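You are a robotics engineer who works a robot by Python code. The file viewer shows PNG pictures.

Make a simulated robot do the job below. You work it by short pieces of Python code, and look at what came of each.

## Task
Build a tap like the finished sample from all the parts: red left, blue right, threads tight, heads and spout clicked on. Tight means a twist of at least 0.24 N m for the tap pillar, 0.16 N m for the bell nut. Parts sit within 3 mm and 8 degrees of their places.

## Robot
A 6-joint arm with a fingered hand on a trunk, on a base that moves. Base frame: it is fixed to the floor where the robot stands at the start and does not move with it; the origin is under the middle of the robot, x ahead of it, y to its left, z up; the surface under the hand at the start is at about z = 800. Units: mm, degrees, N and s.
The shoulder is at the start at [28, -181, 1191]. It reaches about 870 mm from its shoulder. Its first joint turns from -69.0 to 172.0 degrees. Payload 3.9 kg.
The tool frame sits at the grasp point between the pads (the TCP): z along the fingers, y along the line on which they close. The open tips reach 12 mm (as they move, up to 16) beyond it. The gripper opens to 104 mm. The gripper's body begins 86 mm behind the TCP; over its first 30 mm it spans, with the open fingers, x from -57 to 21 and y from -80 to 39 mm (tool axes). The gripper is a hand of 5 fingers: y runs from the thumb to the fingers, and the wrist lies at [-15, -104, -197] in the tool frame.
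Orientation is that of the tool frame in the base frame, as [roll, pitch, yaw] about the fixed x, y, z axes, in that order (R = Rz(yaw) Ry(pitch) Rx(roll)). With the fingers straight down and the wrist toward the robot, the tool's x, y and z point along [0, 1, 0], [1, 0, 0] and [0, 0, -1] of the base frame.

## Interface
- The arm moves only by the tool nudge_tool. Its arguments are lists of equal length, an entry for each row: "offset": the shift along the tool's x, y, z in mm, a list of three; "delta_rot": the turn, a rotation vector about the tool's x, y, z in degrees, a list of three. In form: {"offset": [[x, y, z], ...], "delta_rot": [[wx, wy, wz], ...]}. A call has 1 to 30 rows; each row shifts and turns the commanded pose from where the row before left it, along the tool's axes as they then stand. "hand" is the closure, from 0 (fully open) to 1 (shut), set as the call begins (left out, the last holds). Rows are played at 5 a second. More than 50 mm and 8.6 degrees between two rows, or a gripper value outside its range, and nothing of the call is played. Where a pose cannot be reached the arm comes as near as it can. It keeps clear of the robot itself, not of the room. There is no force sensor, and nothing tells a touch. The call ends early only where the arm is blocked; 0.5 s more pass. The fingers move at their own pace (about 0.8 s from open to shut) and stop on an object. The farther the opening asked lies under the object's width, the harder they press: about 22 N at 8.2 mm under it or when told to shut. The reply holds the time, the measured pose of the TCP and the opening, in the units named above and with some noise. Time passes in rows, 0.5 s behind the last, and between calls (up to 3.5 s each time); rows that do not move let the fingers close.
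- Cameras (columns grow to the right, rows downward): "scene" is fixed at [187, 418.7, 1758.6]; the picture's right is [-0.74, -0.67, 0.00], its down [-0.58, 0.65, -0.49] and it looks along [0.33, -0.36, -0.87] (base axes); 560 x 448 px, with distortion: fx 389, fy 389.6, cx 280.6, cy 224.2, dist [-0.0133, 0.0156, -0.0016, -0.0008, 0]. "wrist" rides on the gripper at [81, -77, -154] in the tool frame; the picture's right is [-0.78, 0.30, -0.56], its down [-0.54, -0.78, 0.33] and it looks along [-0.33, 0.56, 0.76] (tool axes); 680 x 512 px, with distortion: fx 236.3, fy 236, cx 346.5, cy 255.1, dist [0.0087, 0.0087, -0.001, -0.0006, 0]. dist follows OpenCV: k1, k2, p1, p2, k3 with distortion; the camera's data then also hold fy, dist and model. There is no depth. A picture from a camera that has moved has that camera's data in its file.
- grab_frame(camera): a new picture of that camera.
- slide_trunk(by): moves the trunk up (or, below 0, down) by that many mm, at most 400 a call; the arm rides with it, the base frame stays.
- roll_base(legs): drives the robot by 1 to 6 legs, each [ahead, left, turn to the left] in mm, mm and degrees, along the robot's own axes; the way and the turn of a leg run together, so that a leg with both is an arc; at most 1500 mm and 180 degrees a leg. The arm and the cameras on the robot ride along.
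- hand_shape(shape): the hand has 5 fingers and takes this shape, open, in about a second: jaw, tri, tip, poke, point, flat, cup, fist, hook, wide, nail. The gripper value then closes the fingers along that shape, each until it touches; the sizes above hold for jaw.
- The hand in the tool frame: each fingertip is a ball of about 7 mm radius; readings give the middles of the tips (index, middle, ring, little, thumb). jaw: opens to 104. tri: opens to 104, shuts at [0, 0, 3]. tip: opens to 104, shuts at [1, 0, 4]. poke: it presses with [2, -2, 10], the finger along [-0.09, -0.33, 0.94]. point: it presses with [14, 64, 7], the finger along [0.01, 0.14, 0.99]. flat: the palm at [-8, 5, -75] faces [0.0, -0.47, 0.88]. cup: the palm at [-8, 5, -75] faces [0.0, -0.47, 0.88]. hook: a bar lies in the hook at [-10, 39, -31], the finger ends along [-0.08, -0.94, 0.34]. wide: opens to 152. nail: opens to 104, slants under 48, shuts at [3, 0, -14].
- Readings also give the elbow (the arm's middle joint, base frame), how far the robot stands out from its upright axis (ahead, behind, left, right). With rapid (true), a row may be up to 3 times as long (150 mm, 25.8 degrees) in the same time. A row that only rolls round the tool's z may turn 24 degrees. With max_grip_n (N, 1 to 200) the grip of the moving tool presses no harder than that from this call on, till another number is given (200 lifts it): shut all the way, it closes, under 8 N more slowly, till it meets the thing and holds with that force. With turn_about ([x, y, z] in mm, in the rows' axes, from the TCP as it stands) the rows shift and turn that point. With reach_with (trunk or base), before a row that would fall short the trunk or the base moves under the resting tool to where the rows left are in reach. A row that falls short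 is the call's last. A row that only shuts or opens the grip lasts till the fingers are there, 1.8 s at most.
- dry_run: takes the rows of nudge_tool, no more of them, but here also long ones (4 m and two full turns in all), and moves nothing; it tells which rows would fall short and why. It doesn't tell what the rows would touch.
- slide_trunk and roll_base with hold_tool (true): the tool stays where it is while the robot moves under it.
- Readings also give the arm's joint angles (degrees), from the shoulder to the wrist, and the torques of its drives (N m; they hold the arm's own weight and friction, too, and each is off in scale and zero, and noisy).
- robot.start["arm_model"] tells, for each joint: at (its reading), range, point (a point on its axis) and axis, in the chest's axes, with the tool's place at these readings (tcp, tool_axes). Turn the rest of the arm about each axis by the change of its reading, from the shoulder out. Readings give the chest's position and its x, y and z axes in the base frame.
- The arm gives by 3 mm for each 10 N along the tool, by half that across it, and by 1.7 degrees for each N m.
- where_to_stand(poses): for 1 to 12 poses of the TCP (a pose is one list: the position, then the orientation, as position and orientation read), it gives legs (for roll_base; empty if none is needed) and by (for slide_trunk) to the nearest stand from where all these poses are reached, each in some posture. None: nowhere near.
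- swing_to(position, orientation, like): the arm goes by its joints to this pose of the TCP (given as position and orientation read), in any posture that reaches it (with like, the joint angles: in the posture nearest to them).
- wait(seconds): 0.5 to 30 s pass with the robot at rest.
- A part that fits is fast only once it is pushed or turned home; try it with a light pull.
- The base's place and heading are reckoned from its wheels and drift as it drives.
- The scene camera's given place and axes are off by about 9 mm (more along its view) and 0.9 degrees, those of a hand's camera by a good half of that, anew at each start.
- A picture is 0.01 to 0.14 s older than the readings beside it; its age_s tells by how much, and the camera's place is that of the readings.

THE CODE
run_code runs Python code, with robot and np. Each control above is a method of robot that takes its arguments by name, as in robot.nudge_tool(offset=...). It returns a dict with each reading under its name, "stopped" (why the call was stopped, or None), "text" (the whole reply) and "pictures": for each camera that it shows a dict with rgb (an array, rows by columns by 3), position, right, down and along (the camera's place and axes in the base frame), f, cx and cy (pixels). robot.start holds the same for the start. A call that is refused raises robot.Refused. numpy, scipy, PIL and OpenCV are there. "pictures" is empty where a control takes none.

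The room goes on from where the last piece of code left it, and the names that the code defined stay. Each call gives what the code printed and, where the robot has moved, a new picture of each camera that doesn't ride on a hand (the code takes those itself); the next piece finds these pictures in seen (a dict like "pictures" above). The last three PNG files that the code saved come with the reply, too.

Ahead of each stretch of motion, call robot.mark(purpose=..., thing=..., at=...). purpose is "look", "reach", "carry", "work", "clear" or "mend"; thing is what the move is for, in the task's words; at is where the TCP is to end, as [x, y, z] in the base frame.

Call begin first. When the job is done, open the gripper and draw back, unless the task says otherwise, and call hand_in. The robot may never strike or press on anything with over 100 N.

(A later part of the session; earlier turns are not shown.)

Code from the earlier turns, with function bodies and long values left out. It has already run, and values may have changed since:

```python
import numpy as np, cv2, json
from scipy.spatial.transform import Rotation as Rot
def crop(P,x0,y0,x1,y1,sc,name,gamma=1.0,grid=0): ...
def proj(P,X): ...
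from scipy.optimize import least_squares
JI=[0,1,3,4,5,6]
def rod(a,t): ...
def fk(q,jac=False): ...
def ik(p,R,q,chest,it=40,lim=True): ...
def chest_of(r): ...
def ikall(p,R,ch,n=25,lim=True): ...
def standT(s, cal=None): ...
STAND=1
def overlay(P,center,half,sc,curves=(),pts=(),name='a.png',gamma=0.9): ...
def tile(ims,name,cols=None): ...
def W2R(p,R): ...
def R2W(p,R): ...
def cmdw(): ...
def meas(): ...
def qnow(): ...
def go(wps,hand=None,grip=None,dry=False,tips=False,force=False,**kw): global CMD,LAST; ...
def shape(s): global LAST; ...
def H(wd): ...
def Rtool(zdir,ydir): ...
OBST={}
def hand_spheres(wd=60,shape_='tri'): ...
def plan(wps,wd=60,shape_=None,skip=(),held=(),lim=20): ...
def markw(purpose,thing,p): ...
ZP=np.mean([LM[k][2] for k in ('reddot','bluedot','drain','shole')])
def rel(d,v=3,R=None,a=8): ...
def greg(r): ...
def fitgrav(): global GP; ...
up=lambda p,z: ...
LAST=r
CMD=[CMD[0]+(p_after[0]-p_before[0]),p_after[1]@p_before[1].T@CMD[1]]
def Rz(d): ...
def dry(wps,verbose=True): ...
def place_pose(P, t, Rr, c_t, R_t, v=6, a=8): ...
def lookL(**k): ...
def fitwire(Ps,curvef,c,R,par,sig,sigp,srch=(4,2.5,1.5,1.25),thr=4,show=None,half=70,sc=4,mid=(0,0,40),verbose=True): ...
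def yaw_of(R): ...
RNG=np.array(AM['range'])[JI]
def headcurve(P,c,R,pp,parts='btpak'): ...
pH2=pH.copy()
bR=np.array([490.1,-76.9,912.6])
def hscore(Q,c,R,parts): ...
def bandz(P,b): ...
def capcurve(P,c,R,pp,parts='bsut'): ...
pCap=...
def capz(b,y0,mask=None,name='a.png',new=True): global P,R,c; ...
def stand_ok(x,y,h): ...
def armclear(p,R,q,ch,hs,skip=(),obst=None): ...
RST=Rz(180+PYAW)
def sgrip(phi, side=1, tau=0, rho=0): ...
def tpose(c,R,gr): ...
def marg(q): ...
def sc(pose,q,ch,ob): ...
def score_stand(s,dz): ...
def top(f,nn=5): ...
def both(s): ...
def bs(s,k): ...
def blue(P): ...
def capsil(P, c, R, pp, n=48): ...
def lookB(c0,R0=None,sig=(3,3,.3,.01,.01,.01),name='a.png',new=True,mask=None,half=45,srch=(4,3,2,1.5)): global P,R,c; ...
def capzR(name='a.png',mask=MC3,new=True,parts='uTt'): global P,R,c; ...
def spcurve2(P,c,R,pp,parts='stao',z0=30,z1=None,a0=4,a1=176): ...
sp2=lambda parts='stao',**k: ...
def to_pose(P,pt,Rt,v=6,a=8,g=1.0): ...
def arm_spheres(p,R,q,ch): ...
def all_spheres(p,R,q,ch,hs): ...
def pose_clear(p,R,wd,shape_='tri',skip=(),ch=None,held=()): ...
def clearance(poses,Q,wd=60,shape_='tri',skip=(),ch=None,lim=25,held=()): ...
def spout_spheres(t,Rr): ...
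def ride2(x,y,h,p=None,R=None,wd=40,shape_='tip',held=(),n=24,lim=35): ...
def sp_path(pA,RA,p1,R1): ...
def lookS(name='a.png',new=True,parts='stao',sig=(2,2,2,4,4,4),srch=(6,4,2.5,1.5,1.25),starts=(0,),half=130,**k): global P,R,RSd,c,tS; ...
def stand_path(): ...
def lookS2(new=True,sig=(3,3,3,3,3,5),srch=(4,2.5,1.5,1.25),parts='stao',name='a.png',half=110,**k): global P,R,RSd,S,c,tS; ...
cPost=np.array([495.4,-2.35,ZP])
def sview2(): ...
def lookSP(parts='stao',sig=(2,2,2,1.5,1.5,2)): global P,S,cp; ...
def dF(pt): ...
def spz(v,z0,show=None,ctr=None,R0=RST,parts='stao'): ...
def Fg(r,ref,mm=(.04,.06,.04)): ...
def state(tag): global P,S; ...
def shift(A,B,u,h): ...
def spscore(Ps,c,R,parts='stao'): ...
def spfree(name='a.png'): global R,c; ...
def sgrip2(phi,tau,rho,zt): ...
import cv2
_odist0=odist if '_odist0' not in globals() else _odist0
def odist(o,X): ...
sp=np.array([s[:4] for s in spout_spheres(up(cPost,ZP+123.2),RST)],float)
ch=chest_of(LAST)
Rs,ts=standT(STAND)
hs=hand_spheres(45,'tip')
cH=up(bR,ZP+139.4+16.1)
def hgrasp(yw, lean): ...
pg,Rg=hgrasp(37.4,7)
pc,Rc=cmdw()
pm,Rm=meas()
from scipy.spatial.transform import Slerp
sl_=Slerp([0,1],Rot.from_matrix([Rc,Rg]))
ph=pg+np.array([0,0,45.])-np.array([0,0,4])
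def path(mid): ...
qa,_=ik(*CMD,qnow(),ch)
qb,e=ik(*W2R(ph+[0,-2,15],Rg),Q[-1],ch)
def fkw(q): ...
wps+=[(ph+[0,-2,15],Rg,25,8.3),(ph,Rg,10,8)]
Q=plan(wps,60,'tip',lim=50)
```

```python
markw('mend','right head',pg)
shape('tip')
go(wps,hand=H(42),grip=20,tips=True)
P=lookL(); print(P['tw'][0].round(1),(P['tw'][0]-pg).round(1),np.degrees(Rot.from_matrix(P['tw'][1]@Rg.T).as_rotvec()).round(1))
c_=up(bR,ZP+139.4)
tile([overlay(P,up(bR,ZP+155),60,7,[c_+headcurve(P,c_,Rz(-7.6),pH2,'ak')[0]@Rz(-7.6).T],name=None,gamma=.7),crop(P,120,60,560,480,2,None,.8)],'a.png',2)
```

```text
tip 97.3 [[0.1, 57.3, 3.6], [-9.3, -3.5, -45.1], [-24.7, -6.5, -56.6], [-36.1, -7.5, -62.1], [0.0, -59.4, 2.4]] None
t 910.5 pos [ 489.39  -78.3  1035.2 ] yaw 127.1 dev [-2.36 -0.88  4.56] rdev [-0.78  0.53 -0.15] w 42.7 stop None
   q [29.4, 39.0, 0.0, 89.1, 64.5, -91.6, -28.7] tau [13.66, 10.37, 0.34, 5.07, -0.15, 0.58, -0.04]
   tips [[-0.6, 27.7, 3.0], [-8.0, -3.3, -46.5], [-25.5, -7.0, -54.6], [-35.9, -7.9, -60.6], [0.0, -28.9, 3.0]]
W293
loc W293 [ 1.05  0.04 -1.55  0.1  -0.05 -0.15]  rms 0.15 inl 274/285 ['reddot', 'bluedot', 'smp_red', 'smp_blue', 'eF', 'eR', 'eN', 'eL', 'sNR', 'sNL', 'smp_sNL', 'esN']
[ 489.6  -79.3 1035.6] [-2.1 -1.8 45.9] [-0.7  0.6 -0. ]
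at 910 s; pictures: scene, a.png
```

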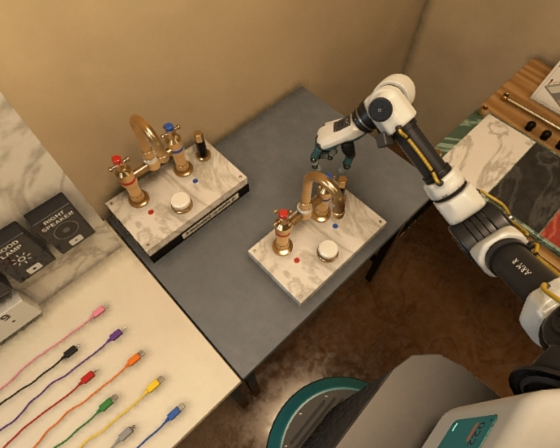

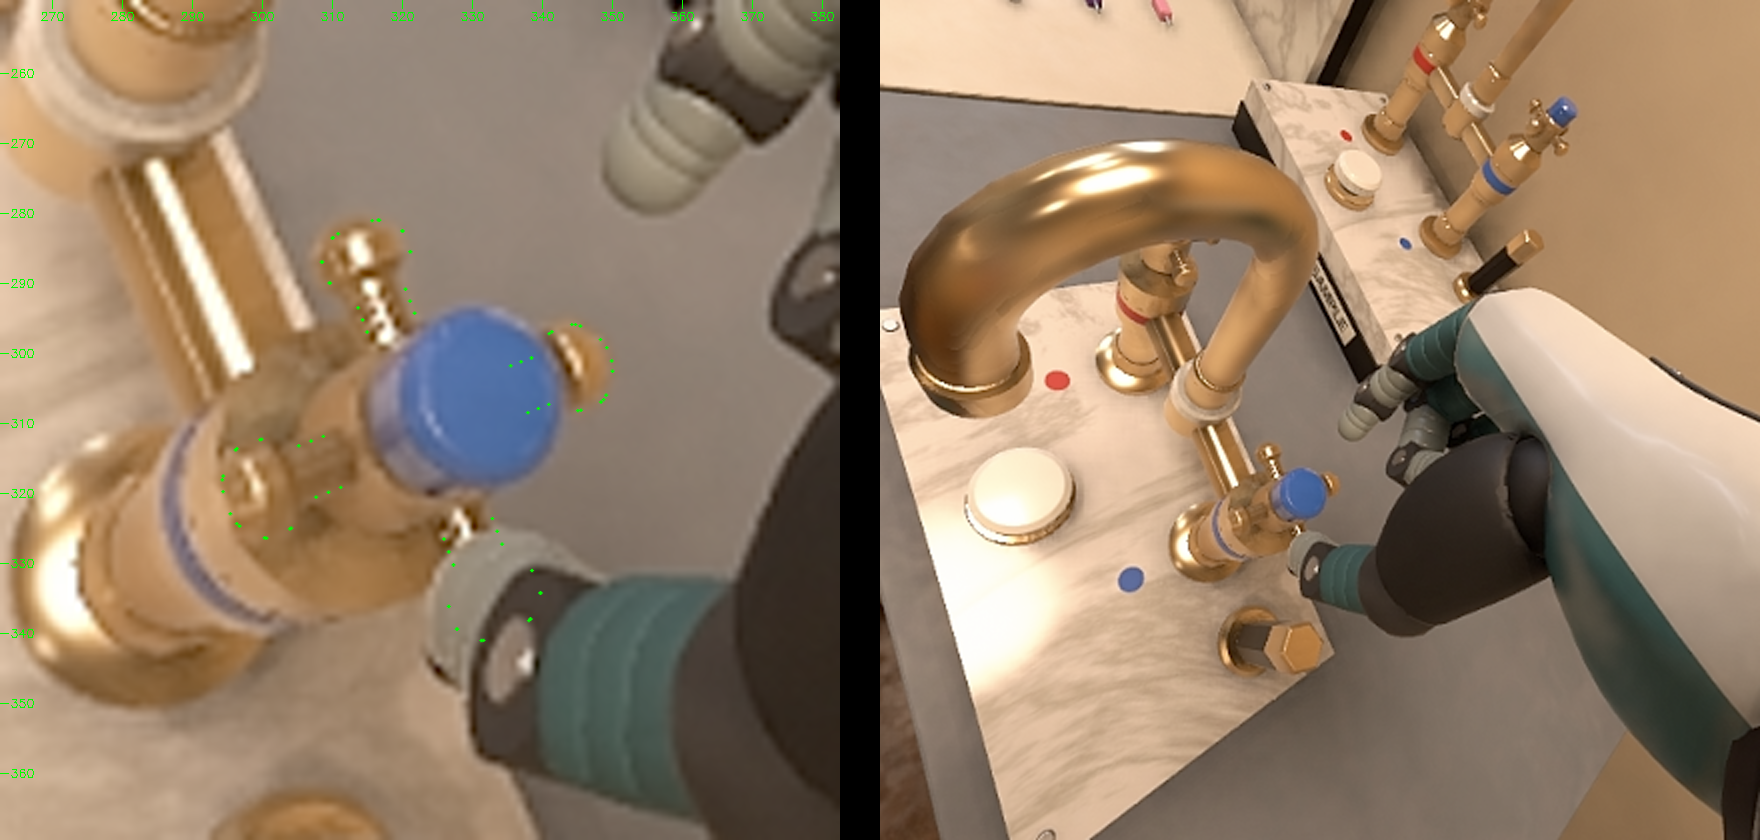

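```python
pg=up(bR,ZP+154.5)-Rg@np.array([0.2,-0.5,3.0])
w=to_pose(P,pg,Rg,10)
wps=[(w[0]+np.array([0,0,25.]),w[1],12,8),w]
Q=plan(wps,42,'tip',skip=('headR','postR'),lim=40)
go(wps,tips=True)
P=lookL(); print(P['tw'][0].round(1),(P['tw'][0]-pg).round(1),np.degrees(Rot.from_matrix(P['tw'][1]@Rg.T).as_rotvec()).round(1), 'hub in tool',(P['tw'][1].T@(up(bR,ZP+154.5)-P['tw'][0])).round(1))
dt0=np.array(LAST['joint torques'])[JI]-greg(LAST)@GP; print(dt0)
tile([overlay(P,up(bR,ZP+155),60,7,[c_+headcurve(P,c_,Rz(-7.6),pH2,'ak')[0]@Rz(-7.6).T],name=None,gamma=.7),crop(P,120,60,560,480,2,None,.8)],'a.png',2)
```

```text
model q min [ 27.  37.  83.  64. -89. -35.] max [ 28.  38.  87.  65. -85. -31.] bad []
clear bellR/tip 3@4, stemR/tip 11@4, stemR/thumb 14@4, brB/tip 19@4, cartR/tip 19@4, stemR/fing 21@4, bellR/thumb 21@4, stemR/curl 23@4, bellR/fing 24@4, spoutM/tip 36@4, brT/tip 36@4, cartR/thumb 36@4, brB/thumb 37@4, bellR/curl 37@4, spoutM/fing 38@1, brB/fing 39@4, ringC/tip 39@4
5 rows
t 911.9 pos [489.51 -77.9  989.  ] yaw 127.2 dev [-3.46 -2.69  5.7 ] rdev [-0.75  0.79 -0.13] w 42.7 stop None
   q [26.4, 36.8, 0.0, 85.2, 63.1, -86.6, -33.4] tau [13.52, 10.24, 0.26, 5.46, -0.1, 0.64, -0.06]
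   tips [[-0.6, 27.7, 3.0], [-8.0, -3.3, -46.5], [-25.5, -7.0, -54.6], [-35.9, -7.9, -60.6], [0.0, -28.9, 3.0]]
W294
loc W294 [ 0.1   0.86 -0.11  0.05 -0.09 -0.2 ]  rms 0.13 inl 195/198 ['reddot', 'bluedot', 'smp_blue', 'eR', 'eN', 'eL', 'sNL', 'esN']
[490.1 -78.  988.2] [-0.8 -0.9 -0. ] [-0.1  0.2  0. ] hub in tool [0.5 0.7 3. ]
[-0.31  0.82  0.1   0.07  0.07 -0.05]
at 912 s; pictures: scene, a.png
```

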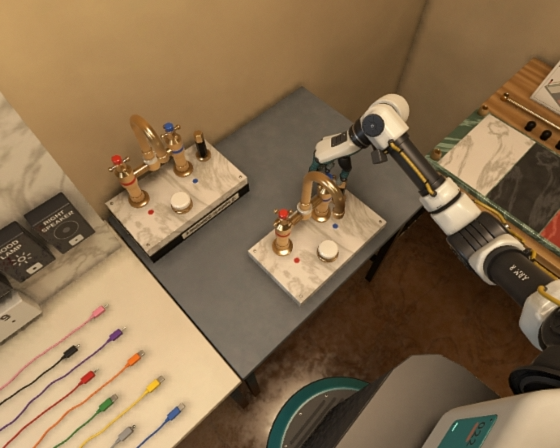

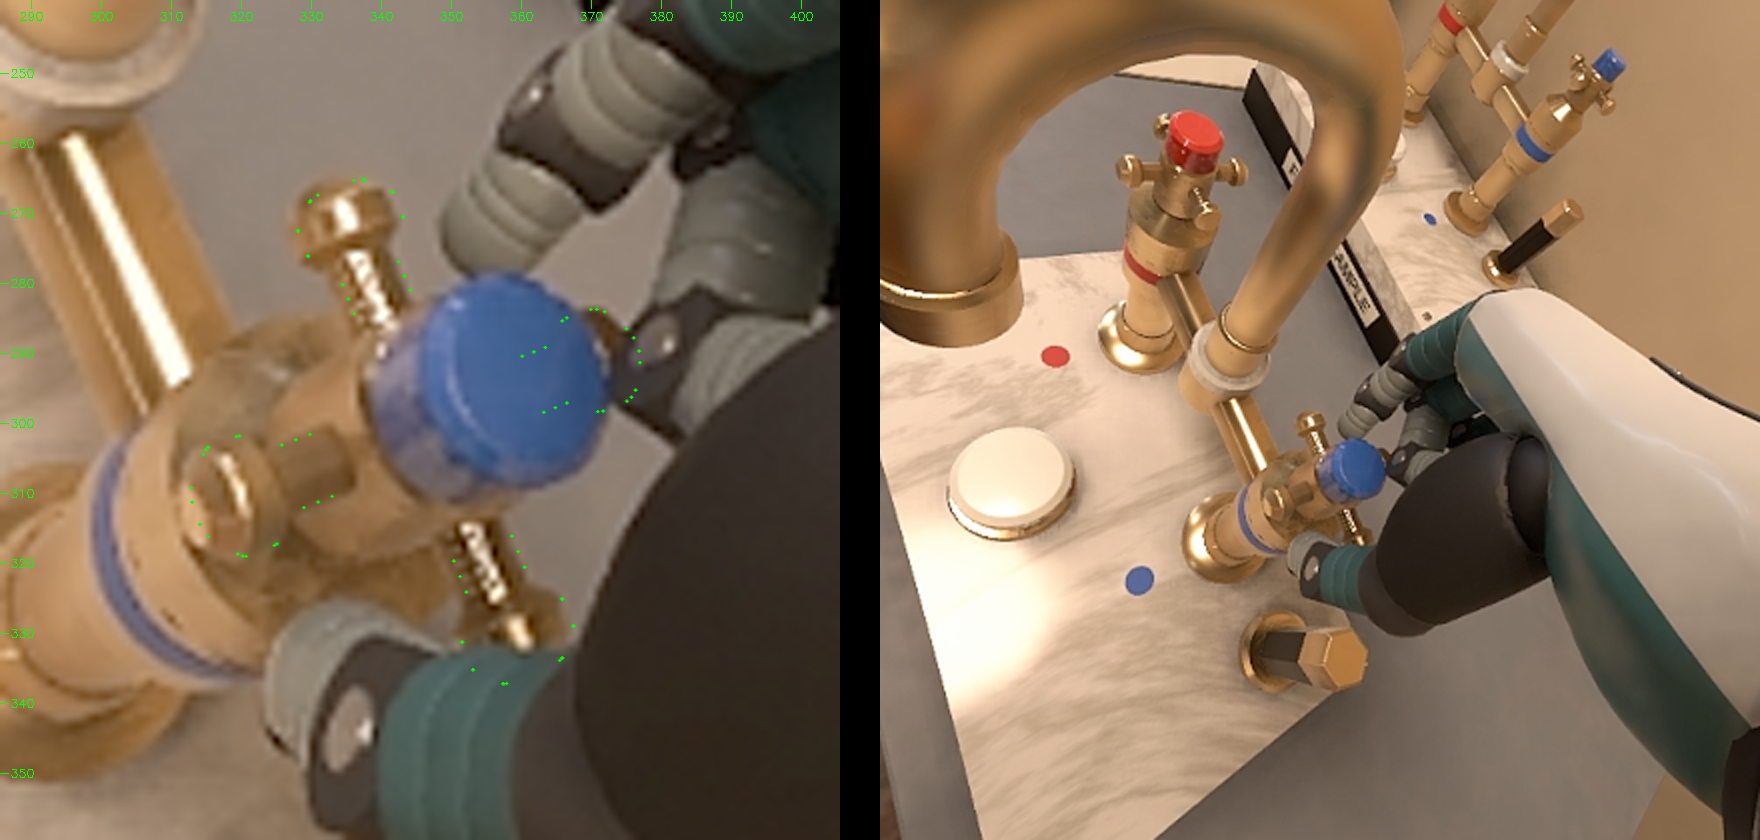

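```python
def hstate(tag,name='a.png'):
    global P
    P=lookL(); x=dF(up(bR,ZP+155)); V=P
    M=V['mask'].copy(); V['mask']=M
    out=[]
    for z in (165,167,169,171,173):
        cc,Rc_,_=fitwire([V],lambda P,c,R,pp:capcurve(P,c,R,pCap,'bsuTt'),up(bR,ZP+z),np.eye(3),[],(.3,.3,2,.5,.5,.01),[],srch=(2,1.5,1.25),verbose=False); out.append(round(cc[2]-ZP,1))
    u=proj(V,up(bR,ZP+170)); cv2.circle(M,tuple(np.round(u).astype(int).tolist()),19,1,-1)
    o=[]
    for z in (139.4,141.5,143.5):
      for y0 in (-7.5,-4):
        c1,R1,_=fitwire([V],lambda P,c,R,pp:headcurve(P,c,R,pH2,'ak'),up(bR,ZP+z),Rz(y0),[],(.3,.3,2,.7,.7,3),[],srch=(2,1.5,1.25,1.25),verbose=False); o.append((hscore(V,c1,R1,'ak'),c1,R1))
    s,c1,R1=max(o,key=lambda a:a[0])
    print(tag,'tcp',P['tw'][0].round(1),'cap z',out,'head',(c1-up(bR,ZP)).round(1),'yaw %.1f'%yaw_of(R1),'hub in tool',(P['tw'][1].T@(up(bR,ZP+154.5)-P['tw'][0])).round(1)); HS[tag]=P
    c0=up(bR,ZP+139.4)
    return overlay(P,up(bR,ZP+150),50,8,[c0+headcurve(P,c0,Rz(-7.6),pH2,'bak')[0]@Rz(-7.6).T,up(bR,ZP+165.7)+capcurve(P,up(bR,ZP+165.7),np.eye(3),pCap,'bsuTt')[0]],name=name,gamma=.7)
HS={}
i0=hstate('open',None)
markw('mend','right head',pg)
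go([rel([0.5,0.5,0],2),(None,3)],hand=1,grip=12,tips=True)
i1=hstate('shut',None); tile([i0,i1],'a.png',2)
```

```text
W295
loc W295 [ 0.16  0.86 -0.09  0.05 -0.1  -0.2 ]  rms 0.13 inl 197/204 ['reddot', 'bluedot', 'smp_blue', 'eR', 'eN', 'eL', 'esN']
   dF [0. 0. 0.] M [0. 0. 0.] dtau [0. 0. 0. 0. 0. 0.]
open tcp [490.1 -78.  988.2] cap z [np.float64(165.2), np.float64(165.3), np.float64(168.4), np.float64(170.5), np.float64(172.6)] head [  0.   -0.  140.7] yaw -2.1 hub in tool [0.5 0.7 3. ]
t 914.4 pos [489.5 -78.  989.2] yaw 127.2 dev [-3.97 -3.29  5.9 ] rdev [-0.83  0.73 -0.13] w 20.4 stop None
   q [26.3, 36.9, 0.0, 85.3, 63.1, -86.6, -33.4] tau [13.79, 9.68, 0.29, 5.46, -0.13, 0.54, -0.03]
   tips [[1.3, 17.2, 4.4], [-8.5, -2.8, -54.7], [-25.2, -6.7, -63.2], [-36.3, -8.4, -68.4], [0.1, -16.2, 3.1]]
W296
loc W296 [ 0.03  0.79 -0.12  0.04 -0.09 -0.22]  rms 0.14 inl 192/201 ['reddot', 'bluedot', 'smp_blue', 'eF', 'eR', 'eN', 'eL', 'esN']
   dF [-0.2  0.2  0.1] M [-0.02  0.05 -0.  ] dtau [ 0.29 -0.59  0.01 -0.03 -0.1   0.03]
shut tcp [490.1 -78.  988.4] cap z [np.float64(164.4), np.float64(165.7), np.float64(169.4), np.float64(170.3), np.float64(173.6)] head [ -0.   -0.1 141.6] yaw -3.9 hub in tool [0.5 0.7 3.2]
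at 914 s; pictures: scene, a.png
```

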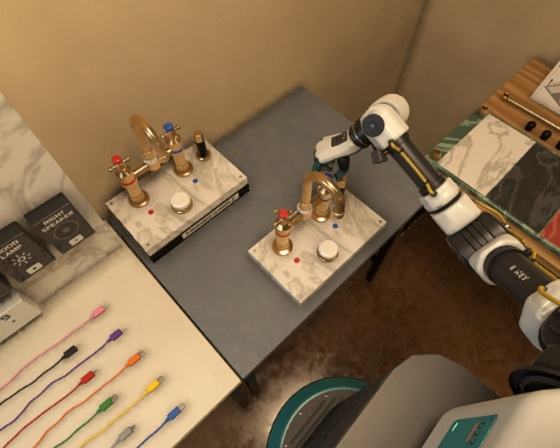

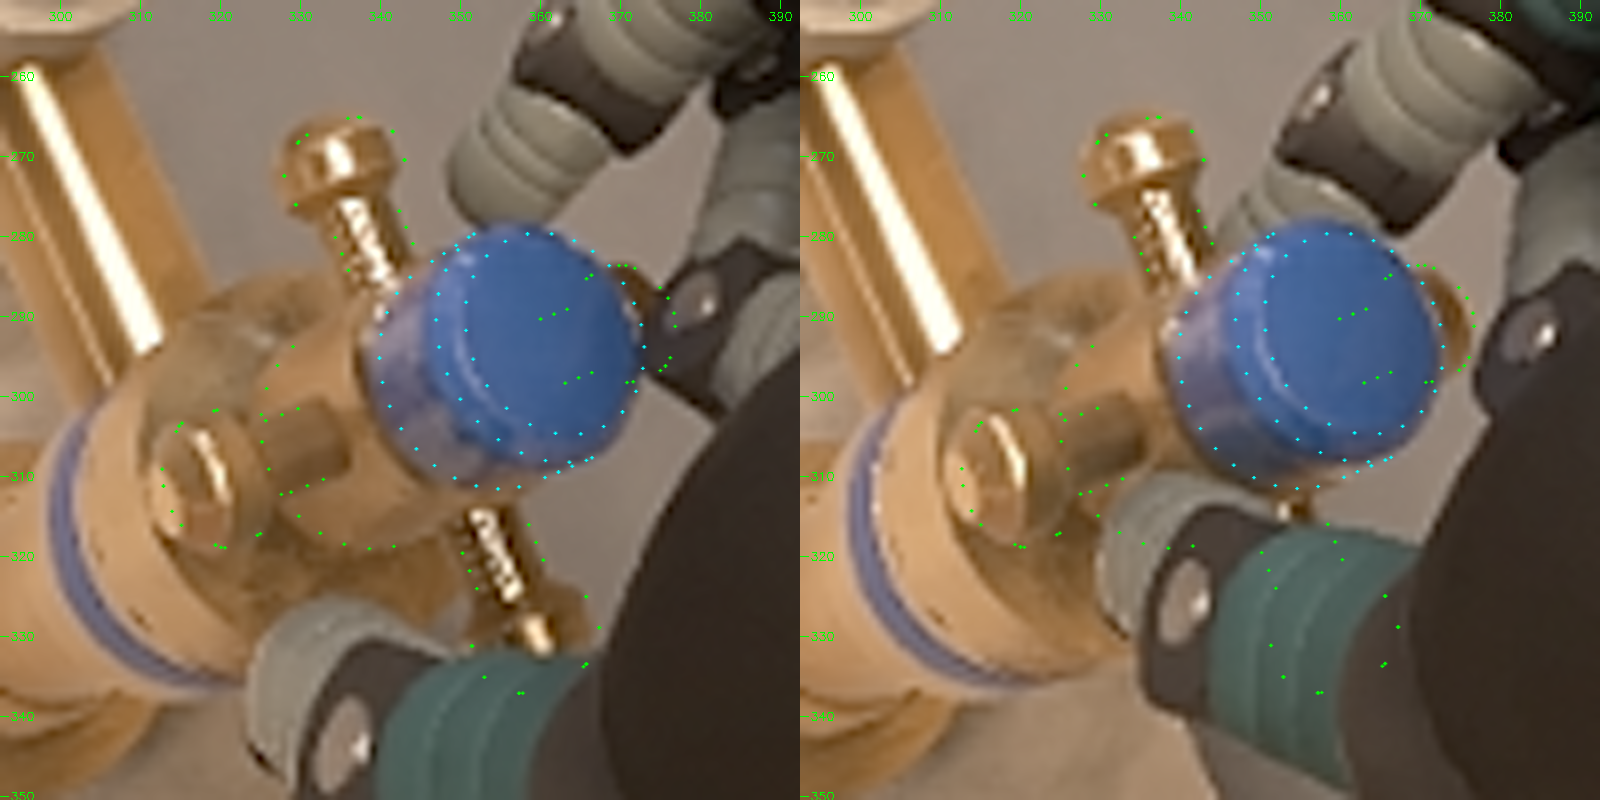

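```python
go([rel([0,0,5.0],2)],tips=True)
i2=hstate('pull',None); tile([i1,i2],'a.png',2)
```

```text
t 915.3 pos [489.35 -76.69 992.5 ] yaw 127.2 dev [-4.12 -1.99  4.2 ] rdev [-0.83  0.73 -0.13] w 20.4 stop None
   q [26.3, 37.2, 0.0, 86.1, 63.3, -86.9, -32.7] tau [13.8, 10.47, 0.26, 5.77, -0.02, 0.54, 0.02]
   tips [[1.3, 17.2, 4.4], [-8.7, -1.9, -58.1], [-24.3, -5.1, -65.5], [-36.5, -6.2, -69.6], [0.1, -16.2, 3.1]]
W297
loc W297 [ 0.54 -0.12 -0.55  0.08 -0.07 -0.11]  rms 0.13 inl 193/199 ['reddot', 'bluedot', 'smp_blue', 'eF', 'eR', 'eN', 'eL', 'sNR', 'esN']
   dF [-0.8  0.1  1.6] M [ 0.03  0.05 -0.  ] dtau [ 0.33  0.19  0.36  0.09 -0.11  0.08]
pull tcp [489.4 -77.1 992.8] cap z [np.float64(164.9), np.float64(167.0), np.float64(168.1), np.float64(171.4), np.float64(172.6)] head [  0.1  -0.2 141.9] yaw -5.1 hub in tool [-1.2  0.7  7.4]
at 915 s; pictures: scene, a.png
```

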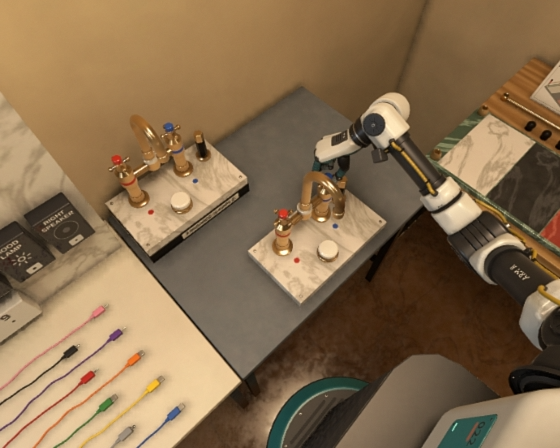

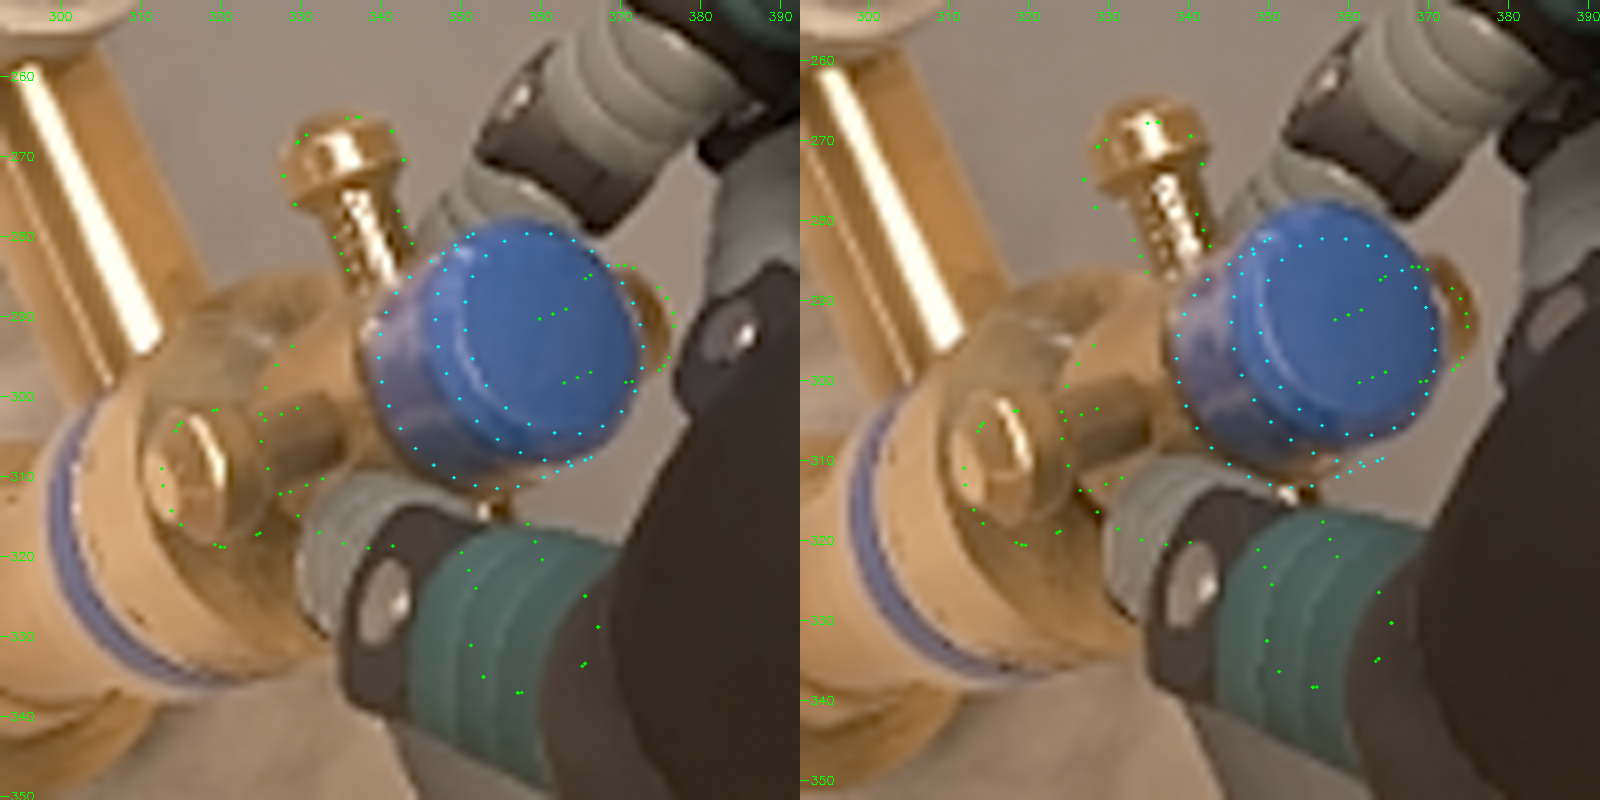

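```python
markw('mend','right head',pg+[0,0,27])
pc,Rc=cmdw(); ax_=up(bR,pc[2])+(pc-P['tw'][0])*[1,1,0]
Rz_=Rz(3.6)
p1=pc+np.array([0.3,-0.4,10]); p2=pc+np.array([0.3,-0.4,24])
go([(p1,Rc,5,8),(p2,Rz_@Rc,7,8)],grip=22,tips=True)
P=lookL(); dF(up(bR,ZP+180))
pt,Rt=P['tw']; print(pt.round(1))
# head pose in the hand at closing, carried along
pS,RS=HS['shut']['tw']; tH=RS.T@(up(bR,ZP+139.4)-pS); RH=RS.T@Rz(-7.6)
c0=pt+Rt@tH; R0=Rt@RH; print('pred',(c0-up(bR,ZP)).round(1),np.degrees(R0[:2,2]).round(1),yaw_of(R0))
M=P['mask'].copy(); u=proj(P,c0+R0@[0,0,31]); cv2.circle(M,tuple(np.round(u).astype(int).tolist()),19,1,-1); Pm_=dict(P); Pm_['mask']=M
c1,R1,_=fitwire([Pm_],lambda P,c,R,pp:headcurve(P,c,R,pH2,'bak'),c0,R0,[],(.7,.7,.7,2,2,2),[],srch=(2,1.5,1.25,1.25),verbose=False)
print('fit',(c1-up(bR,ZP)).round(1),np.degrees(R1[:2,2]).round(1),yaw_of(R1))
tile([overlay(P,c0,50,8,[c1+headcurve(P,c1,R1,pH2,'bak')[0]@R1.T,c1+R1@[0,0,26.3]+capcurve(P,c1+R1@[0,0,26.3],R1,pCap,'bsuTt')[0]@R1.T],name=None,gamma=.7),overlay(P,c0,50,8,[],name=None,gamma=.7)],'a.png',2)
```

```text
t 916.8 pos [ 489.12  -77.69 1016.  ] yaw 130.9 dev [-4.65 -2.58  3.7 ] rdev [-0.73  0.66 -0.04] w 19.4 stop None
   q [29.3, 38.0, 0.0, 85.9, 65.7, -91.2, -34.5] tau [14.91, 9.61, 0.28, 5.22, -0.03, 0.52, -0.06]
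   tips [[2.1, 15.4, 3.7], [-8.1, -2.2, -58.0], [-24.3, -5.1, -65.5], [-36.5, -6.2, -69.6], [1.1, -14.9, 2.3]]
W298
loc W298 [ 0.08  0.31  0.29  0.09 -0.12 -0.25]  rms 0.15 inl 232/242 ['reddot', 'bluedot', 'smp_red', 'smp_blue', 'eF', 'eR', 'eN', 'eL', 'sNR', 'esN']
   dF [-0.4  0.2  0.5] M [-0.03  0.01  0.  ] dtau [ 1.13 -0.57 -0.06  0.03 -0.11 -0.  ]
[ 489.5  -77.3 1016.7]
pred [ -0.7   0.7 167.7] [-0.  -0.1] -3.847702114996827
fit [ -0.9   1.4 167.6] [ 1.7 -0.7] -2.786750976898655
at 917 s; pictures: scene, a.png
```

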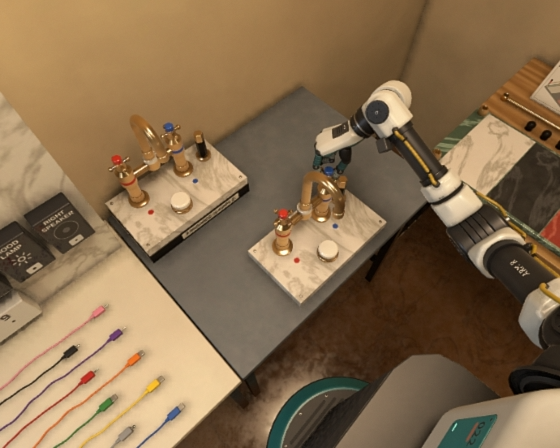

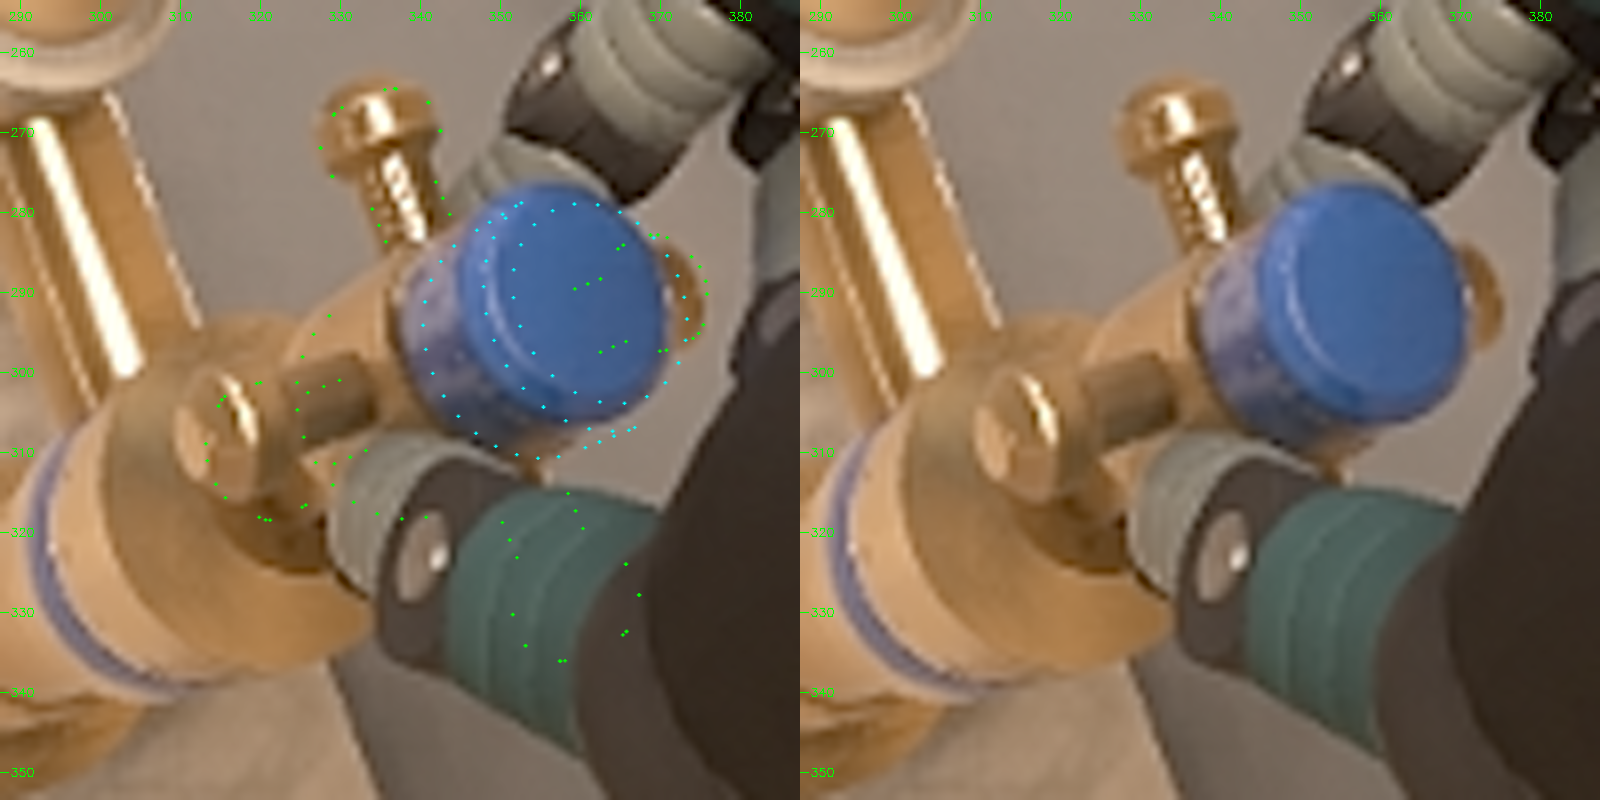

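```python
def track(A,B,u,h=7,s=6):
    f=4; ga=cv2.resize(A['rgb'].astype(np.float32),None,fx=f,fy=f,interpolation=cv2.INTER_CUBIC); gb=cv2.resize(B['rgb'].astype(np.float32),None,fx=f,fy=f,interpolation=cv2.INTER_CUBIC)
    x,y=np.round((np.array(u)+.5)*f).astype(int); T=ga[y-h*f:y+h*f,x-h*f:x+h*f]; I=gb[y-(h+s)*f:y+(h+s)*f,x-(h+s)*f:x+(h+s)*f]
    r=cv2.matchTemplate(I,T,cv2.TM_CCOEFF_NORMED); j,i=np.unravel_index(r.argmax(),r.shape); return np.array([i,j])/f-s,round(float(r.max()),2)
A=HS['open']; c0o=up(bR,ZP+139.4); R0o=Rz(-7.6)
loc=[np.array(a,float) for a in ((0,24.2,16.1),(-24.2,0,16.1),(-15,0,16.1),(0,15,16.1),(0,0,34))]
U=[proj(A,c0o+R0o@a) for a in loc]; hh=[7,7,5,5,15]
D=[track(A,P,u,h) for u,h in zip(U,hh)]
for u,d in zip(U,D): print(u.round(1),d)
pO,RO=A['tw']; pt,Rt=P['tw']; tH=RO.T@(c0o-pO); RH=RO.T@R0o
def pose_x(x):
    dR=Rot.from_rotvec(np.radians(x[3:])).as_matrix(); piv_=np.array([0,0,3.]); return pt+Rt@(piv_+dR@(tH-piv_)+x[:3]),Rt@dR@RH
def res_(x):
    c1,R1=pose_x(x); r=[(proj(P,c1+R1@a)-(u+d[0]))/s_ for a,u,d,s_ in zip(loc,U,D,(.3,.3,.4,.4,.6))]
    return np.r_[np.concatenate(r),(x[:3]-[1.2,0,-0.3])/[1,.7,.6],x[3:]/[1.5,3,3]]
so=least_squares(res_,np.zeros(6)); c1,R1=pose_x(so.x); print(so.x.round(2),so.fun.round(1)); print('head',(c1-up(bR,ZP)).round(1),np.degrees(R1[:2,2]).round(1),yaw_of(R1))
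tile([overlay(P,c1,50,8,[c1+headcurve(P,c1,R1,pH2,'bak')[0]@R1.T,c1+R1@[0,0,26.3]+capcurve(P,c1+R1@[0,0,26.3],R1,pCap,'bsuTt')[0]@R1.T],name=None,gamma=.7),overlay(A,c0o,50,8,[c0o+headcurve(A,c0o,R0o,pH2,'bak')[0]@R0o.T,c0o+R0o@[0,0,26.3]+capcurve(A,c0o+R0o@[0,0,26.3],R0o,pCap,'bsuTt')[0]@R0o.T],name=None,gamma=.7)],'a.png',2)
bandz(P,bR); bandz(A,bR)
```

```text
[335.5 271.4] (array([ 0., -2.]), 0.95)
[319.9 310.4] (array([-1.5 , -4.25]), 0.92)
[330.8 306.2] (array([-1.25, -3.  ]), 0.96)
[339.8 282. ] (array([-0.25, -1.75]), 0.91)
[358.6 293.8] (array([-1.  , -1.75]), 0.74)
[ 1.64  0.54 -0.17  1.13  1.22  3.52] [ 0.7 -0.  -0.4  1.  -0.5 -0.1 -0.2 -0.4  0.5 -0.7  0.4  0.8  0.2  0.8  0.4  1.2]
head [ -1.8   2.2 168.3] [1.9 0. ] -7.21215128898194
nut z 110.22 [-0.09  0.28]
nut z 110.45 [0.03 0.01]
at 917 s; pictures: a.png
```

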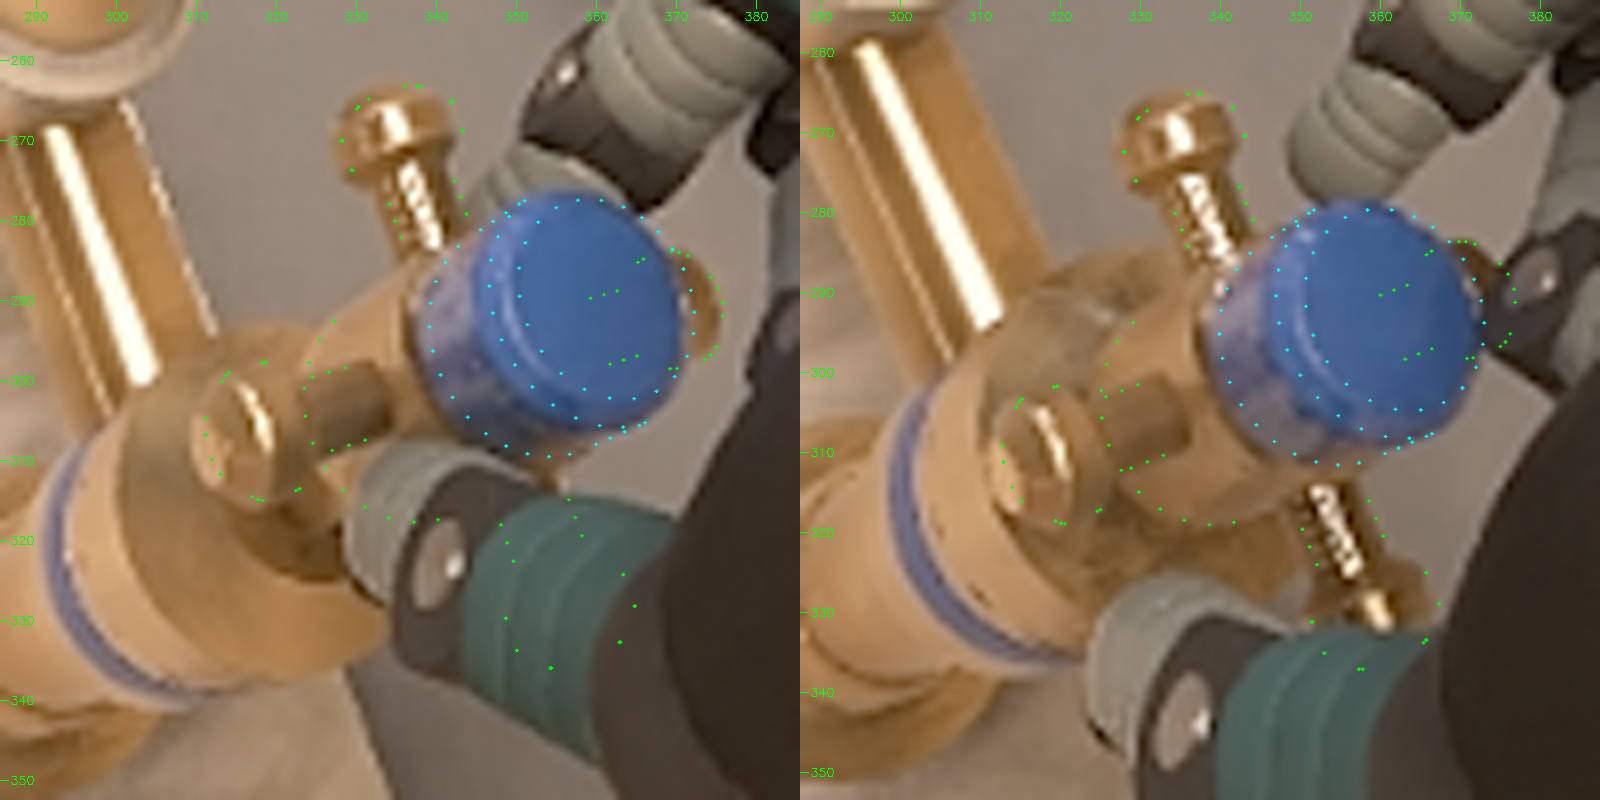

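```python
def hpose(P,verbose=True):
    global so
    A=HS['open']; D=[track(A,P,u,h) for u,h in zip(U,hh)]; pt,Rt=P['tw']
    def pose_x(x):
        dR=Rot.from_rotvec(np.radians(x[3:])).as_matrix(); piv_=np.array([0,0,3.]); return pt+Rt@(piv_+dR@(tH-piv_)+x[:3]),Rt@dR@RH
    tips=np.array(LAST['fingertips']); tm=(tips[0]+tips[4])/2-[0.7,0.5,3.7]
    def res_(x):
        c1,R1=pose_x(x); r=[(proj(P,c1+R1@a)-(u+d[0]))/s_ for a,u,d,s_ in zip(loc,U,D,(.3,.3,.4,.4,.6))]
        return np.r_[np.concatenate(r),(x[:3]-[1.2,0,-0.3])/[1,.7,1.0],x[3:]/[1.5,3,4]]
    so=least_squares(res_,np.zeros(6)); c1,R1=pose_x(so.x)
    if verbose: print([ (d[0].tolist(),d[1]) for d in D]); print('  in hand',so.x.round(1),'head',(c1-up(bR,ZP)).round(1),'tilt',np.degrees(R1[:2,2]).round(1),'yaw %.1f'%yaw_of(R1),'tcp',pt.round(1))
    return c1,R1
def hview(P,c1,R1): return overlay(P,c1,50,8,[c1+headcurve(P,c1,R1,pH2,'bak')[0]@R1.T],name=None,gamma=.7)
markw('mend','right head',pg)
t_=Rt.T@(c1-pt); Rr_=Rt.T@R1
w=place_pose(P,t_,Rr_,up(bR,ZP+161.5)+np.array([-0.6,0,0]),Rot.from_rotvec(np.radians([0,0.4,0])).as_matrix()@Rz(-4.2),3,3)
plan([w],19,'tip',skip=('headR','postR','stemR'),lim=40)
go([w],tips=True)
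P=lookL(); dF(up(bR,ZP+180)); c1,R1=hpose(P); bandz(P,bR)
tile([hview(P,c1,R1),crop(P,120,60,560,480,2,None,.8)],'a.png',2)
```

```text
model q min [ 30.  38.  82.  67. -90. -41.] max [ 30.  38.  83.  68. -89. -38.] bad []
clear bellR/tip 24@2, cartR/tip 36@2, spoutM/fing 38@0
3 rows
t 917.9 pos [ 490.7   -78.15 1009.8 ] yaw 134.0 dev [-3.96 -0.88  4.26] rdev [-0.7   0.63 -0.11] w 19.4 stop None
   q [29.4, 38.0, 0.0, 84.4, 67.0, -90.7, -38.9] tau [14.75, 9.63, 0.32, 5.22, -0.11, 0.48, -0.05]
   tips [[2.1, 15.4, 3.7], [-8.1, -2.2, -58.0], [-24.3, -5.1, -65.5], [-36.5, -6.2, -69.6], [1.1, -14.9, 2.3]]
W299
loc W299 [ 0.31  0.51 -0.64  0.02 -0.11 -0.2 ]  rms 0.14 inl 242/244 ['reddot', 'bluedot', 'smp_red', 'smp_blue', 'eF', 'eR', 'eN', 'eL', 'sNR', 'sNL', 'esN']
   dF [-0.3 -0.1  0.3] M [-0.04  0.04  0.  ] dtau [ 0.94 -0.6  -0.09 -0.08 -0.13  0.01]
[([0.25, -2.25], 0.94), ([-1.5, -4.25], 0.93), ([-1.25, -3.0], 0.96), ([0.0, -1.75], 0.9), ([-1.0, -1.75], 0.73)]
  in hand [ 1.6  0.6 -0.3  0.6  1.1  3.6] head [ -0.2   1.2 162.4] tilt [ 0.  -0.3] yaw -4.3 tcp [ 490.6  -78.4 1010.8]
nut z 110.35 [-0.06  0.3 ]
at 918 s; pictures: scene, a.png
```

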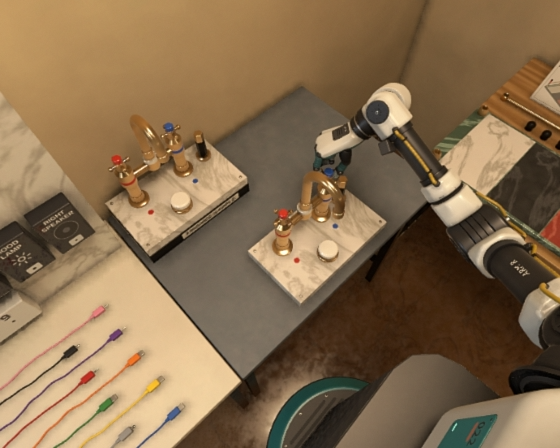

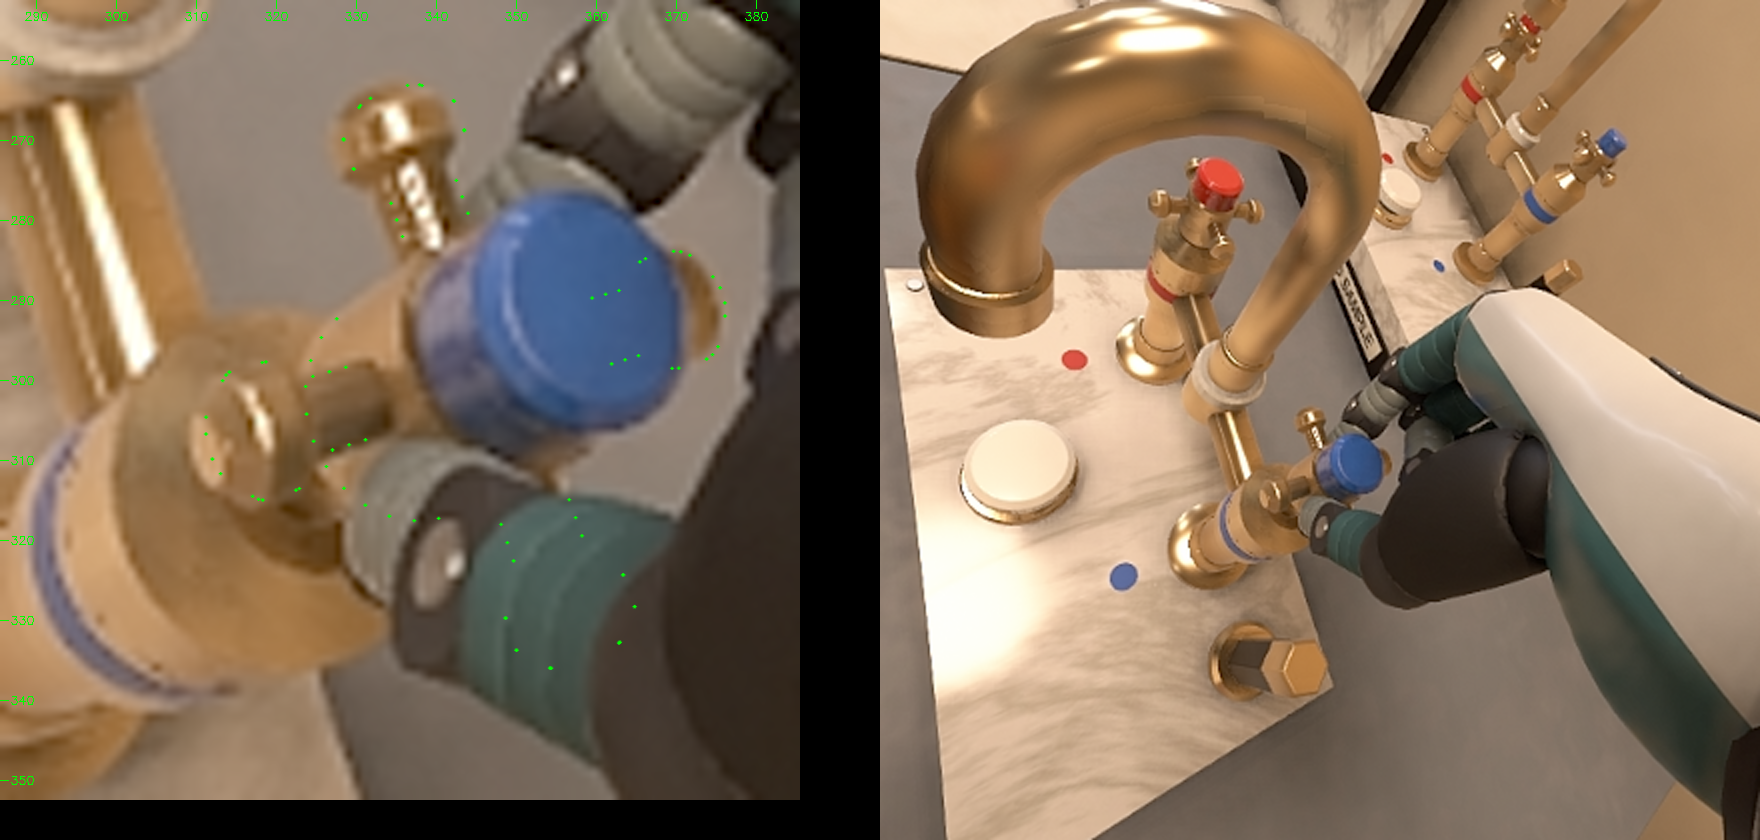

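```python
go([rel([0,-0.6,-4],4),rel([0,-0.6,-17],5)],tips=True)
P=lookL(); dF(up(bR,ZP+160)); c1,R1=hpose(P); bandz(P,bR)
tile([hview(P,c1,R1)],'a.png',1)
```

```text
t 919.3 pos [490.1  -78.02 994.3 ] yaw 134.0 dev [-4.56 -0.16  5.76] rdev [-0.7   0.63 -0.11] w 19.4 stop None
   q [28.8, 37.1, 0.0, 82.5, 66.3, -89.4, -40.8] tau [14.23, 10.19, 0.3, 5.43, -0.07, 0.64, -0.07]
   tips [[2.1, 15.4, 3.7], [-8.1, -2.2, -58.0], [-24.3, -5.1, -65.5], [-36.5, -6.2, -69.6], [1.1, -14.9, 2.3]]
W300
loc W300 [ 0.15  0.99 -0.14  0.05 -0.06 -0.21]  rms 0.16 inl 202/215 ['reddot', 'bluedot', 'smp_blue', 'eF', 'eR', 'eN', 'eL', 'sNL', 'esN']
   dF [ 0.2 -0.2  0.2] M [-0.01  0.01  0.  ] dtau [ 0.4  -0.01  0.   -0.06  0.05 -0.01]
[([0.25, -2.25], 0.94), ([-1.5, -4.25], 0.93), ([-1.25, -3.0], 0.95), ([0.0, -1.75], 0.9), ([-1.0, -1.75], 0.74)]
  in hand [ 1.6  0.6 -0.3  0.6  1.1  3.6] head [  0.1   0.4 146.1] tilt [ 0.1 -0.3] yaw -4.3 tcp [490.9 -79.2 994.4]
nut z 111.02 [-0.09  0.3 ]
at 919 s; pictures: scene, a.png
```

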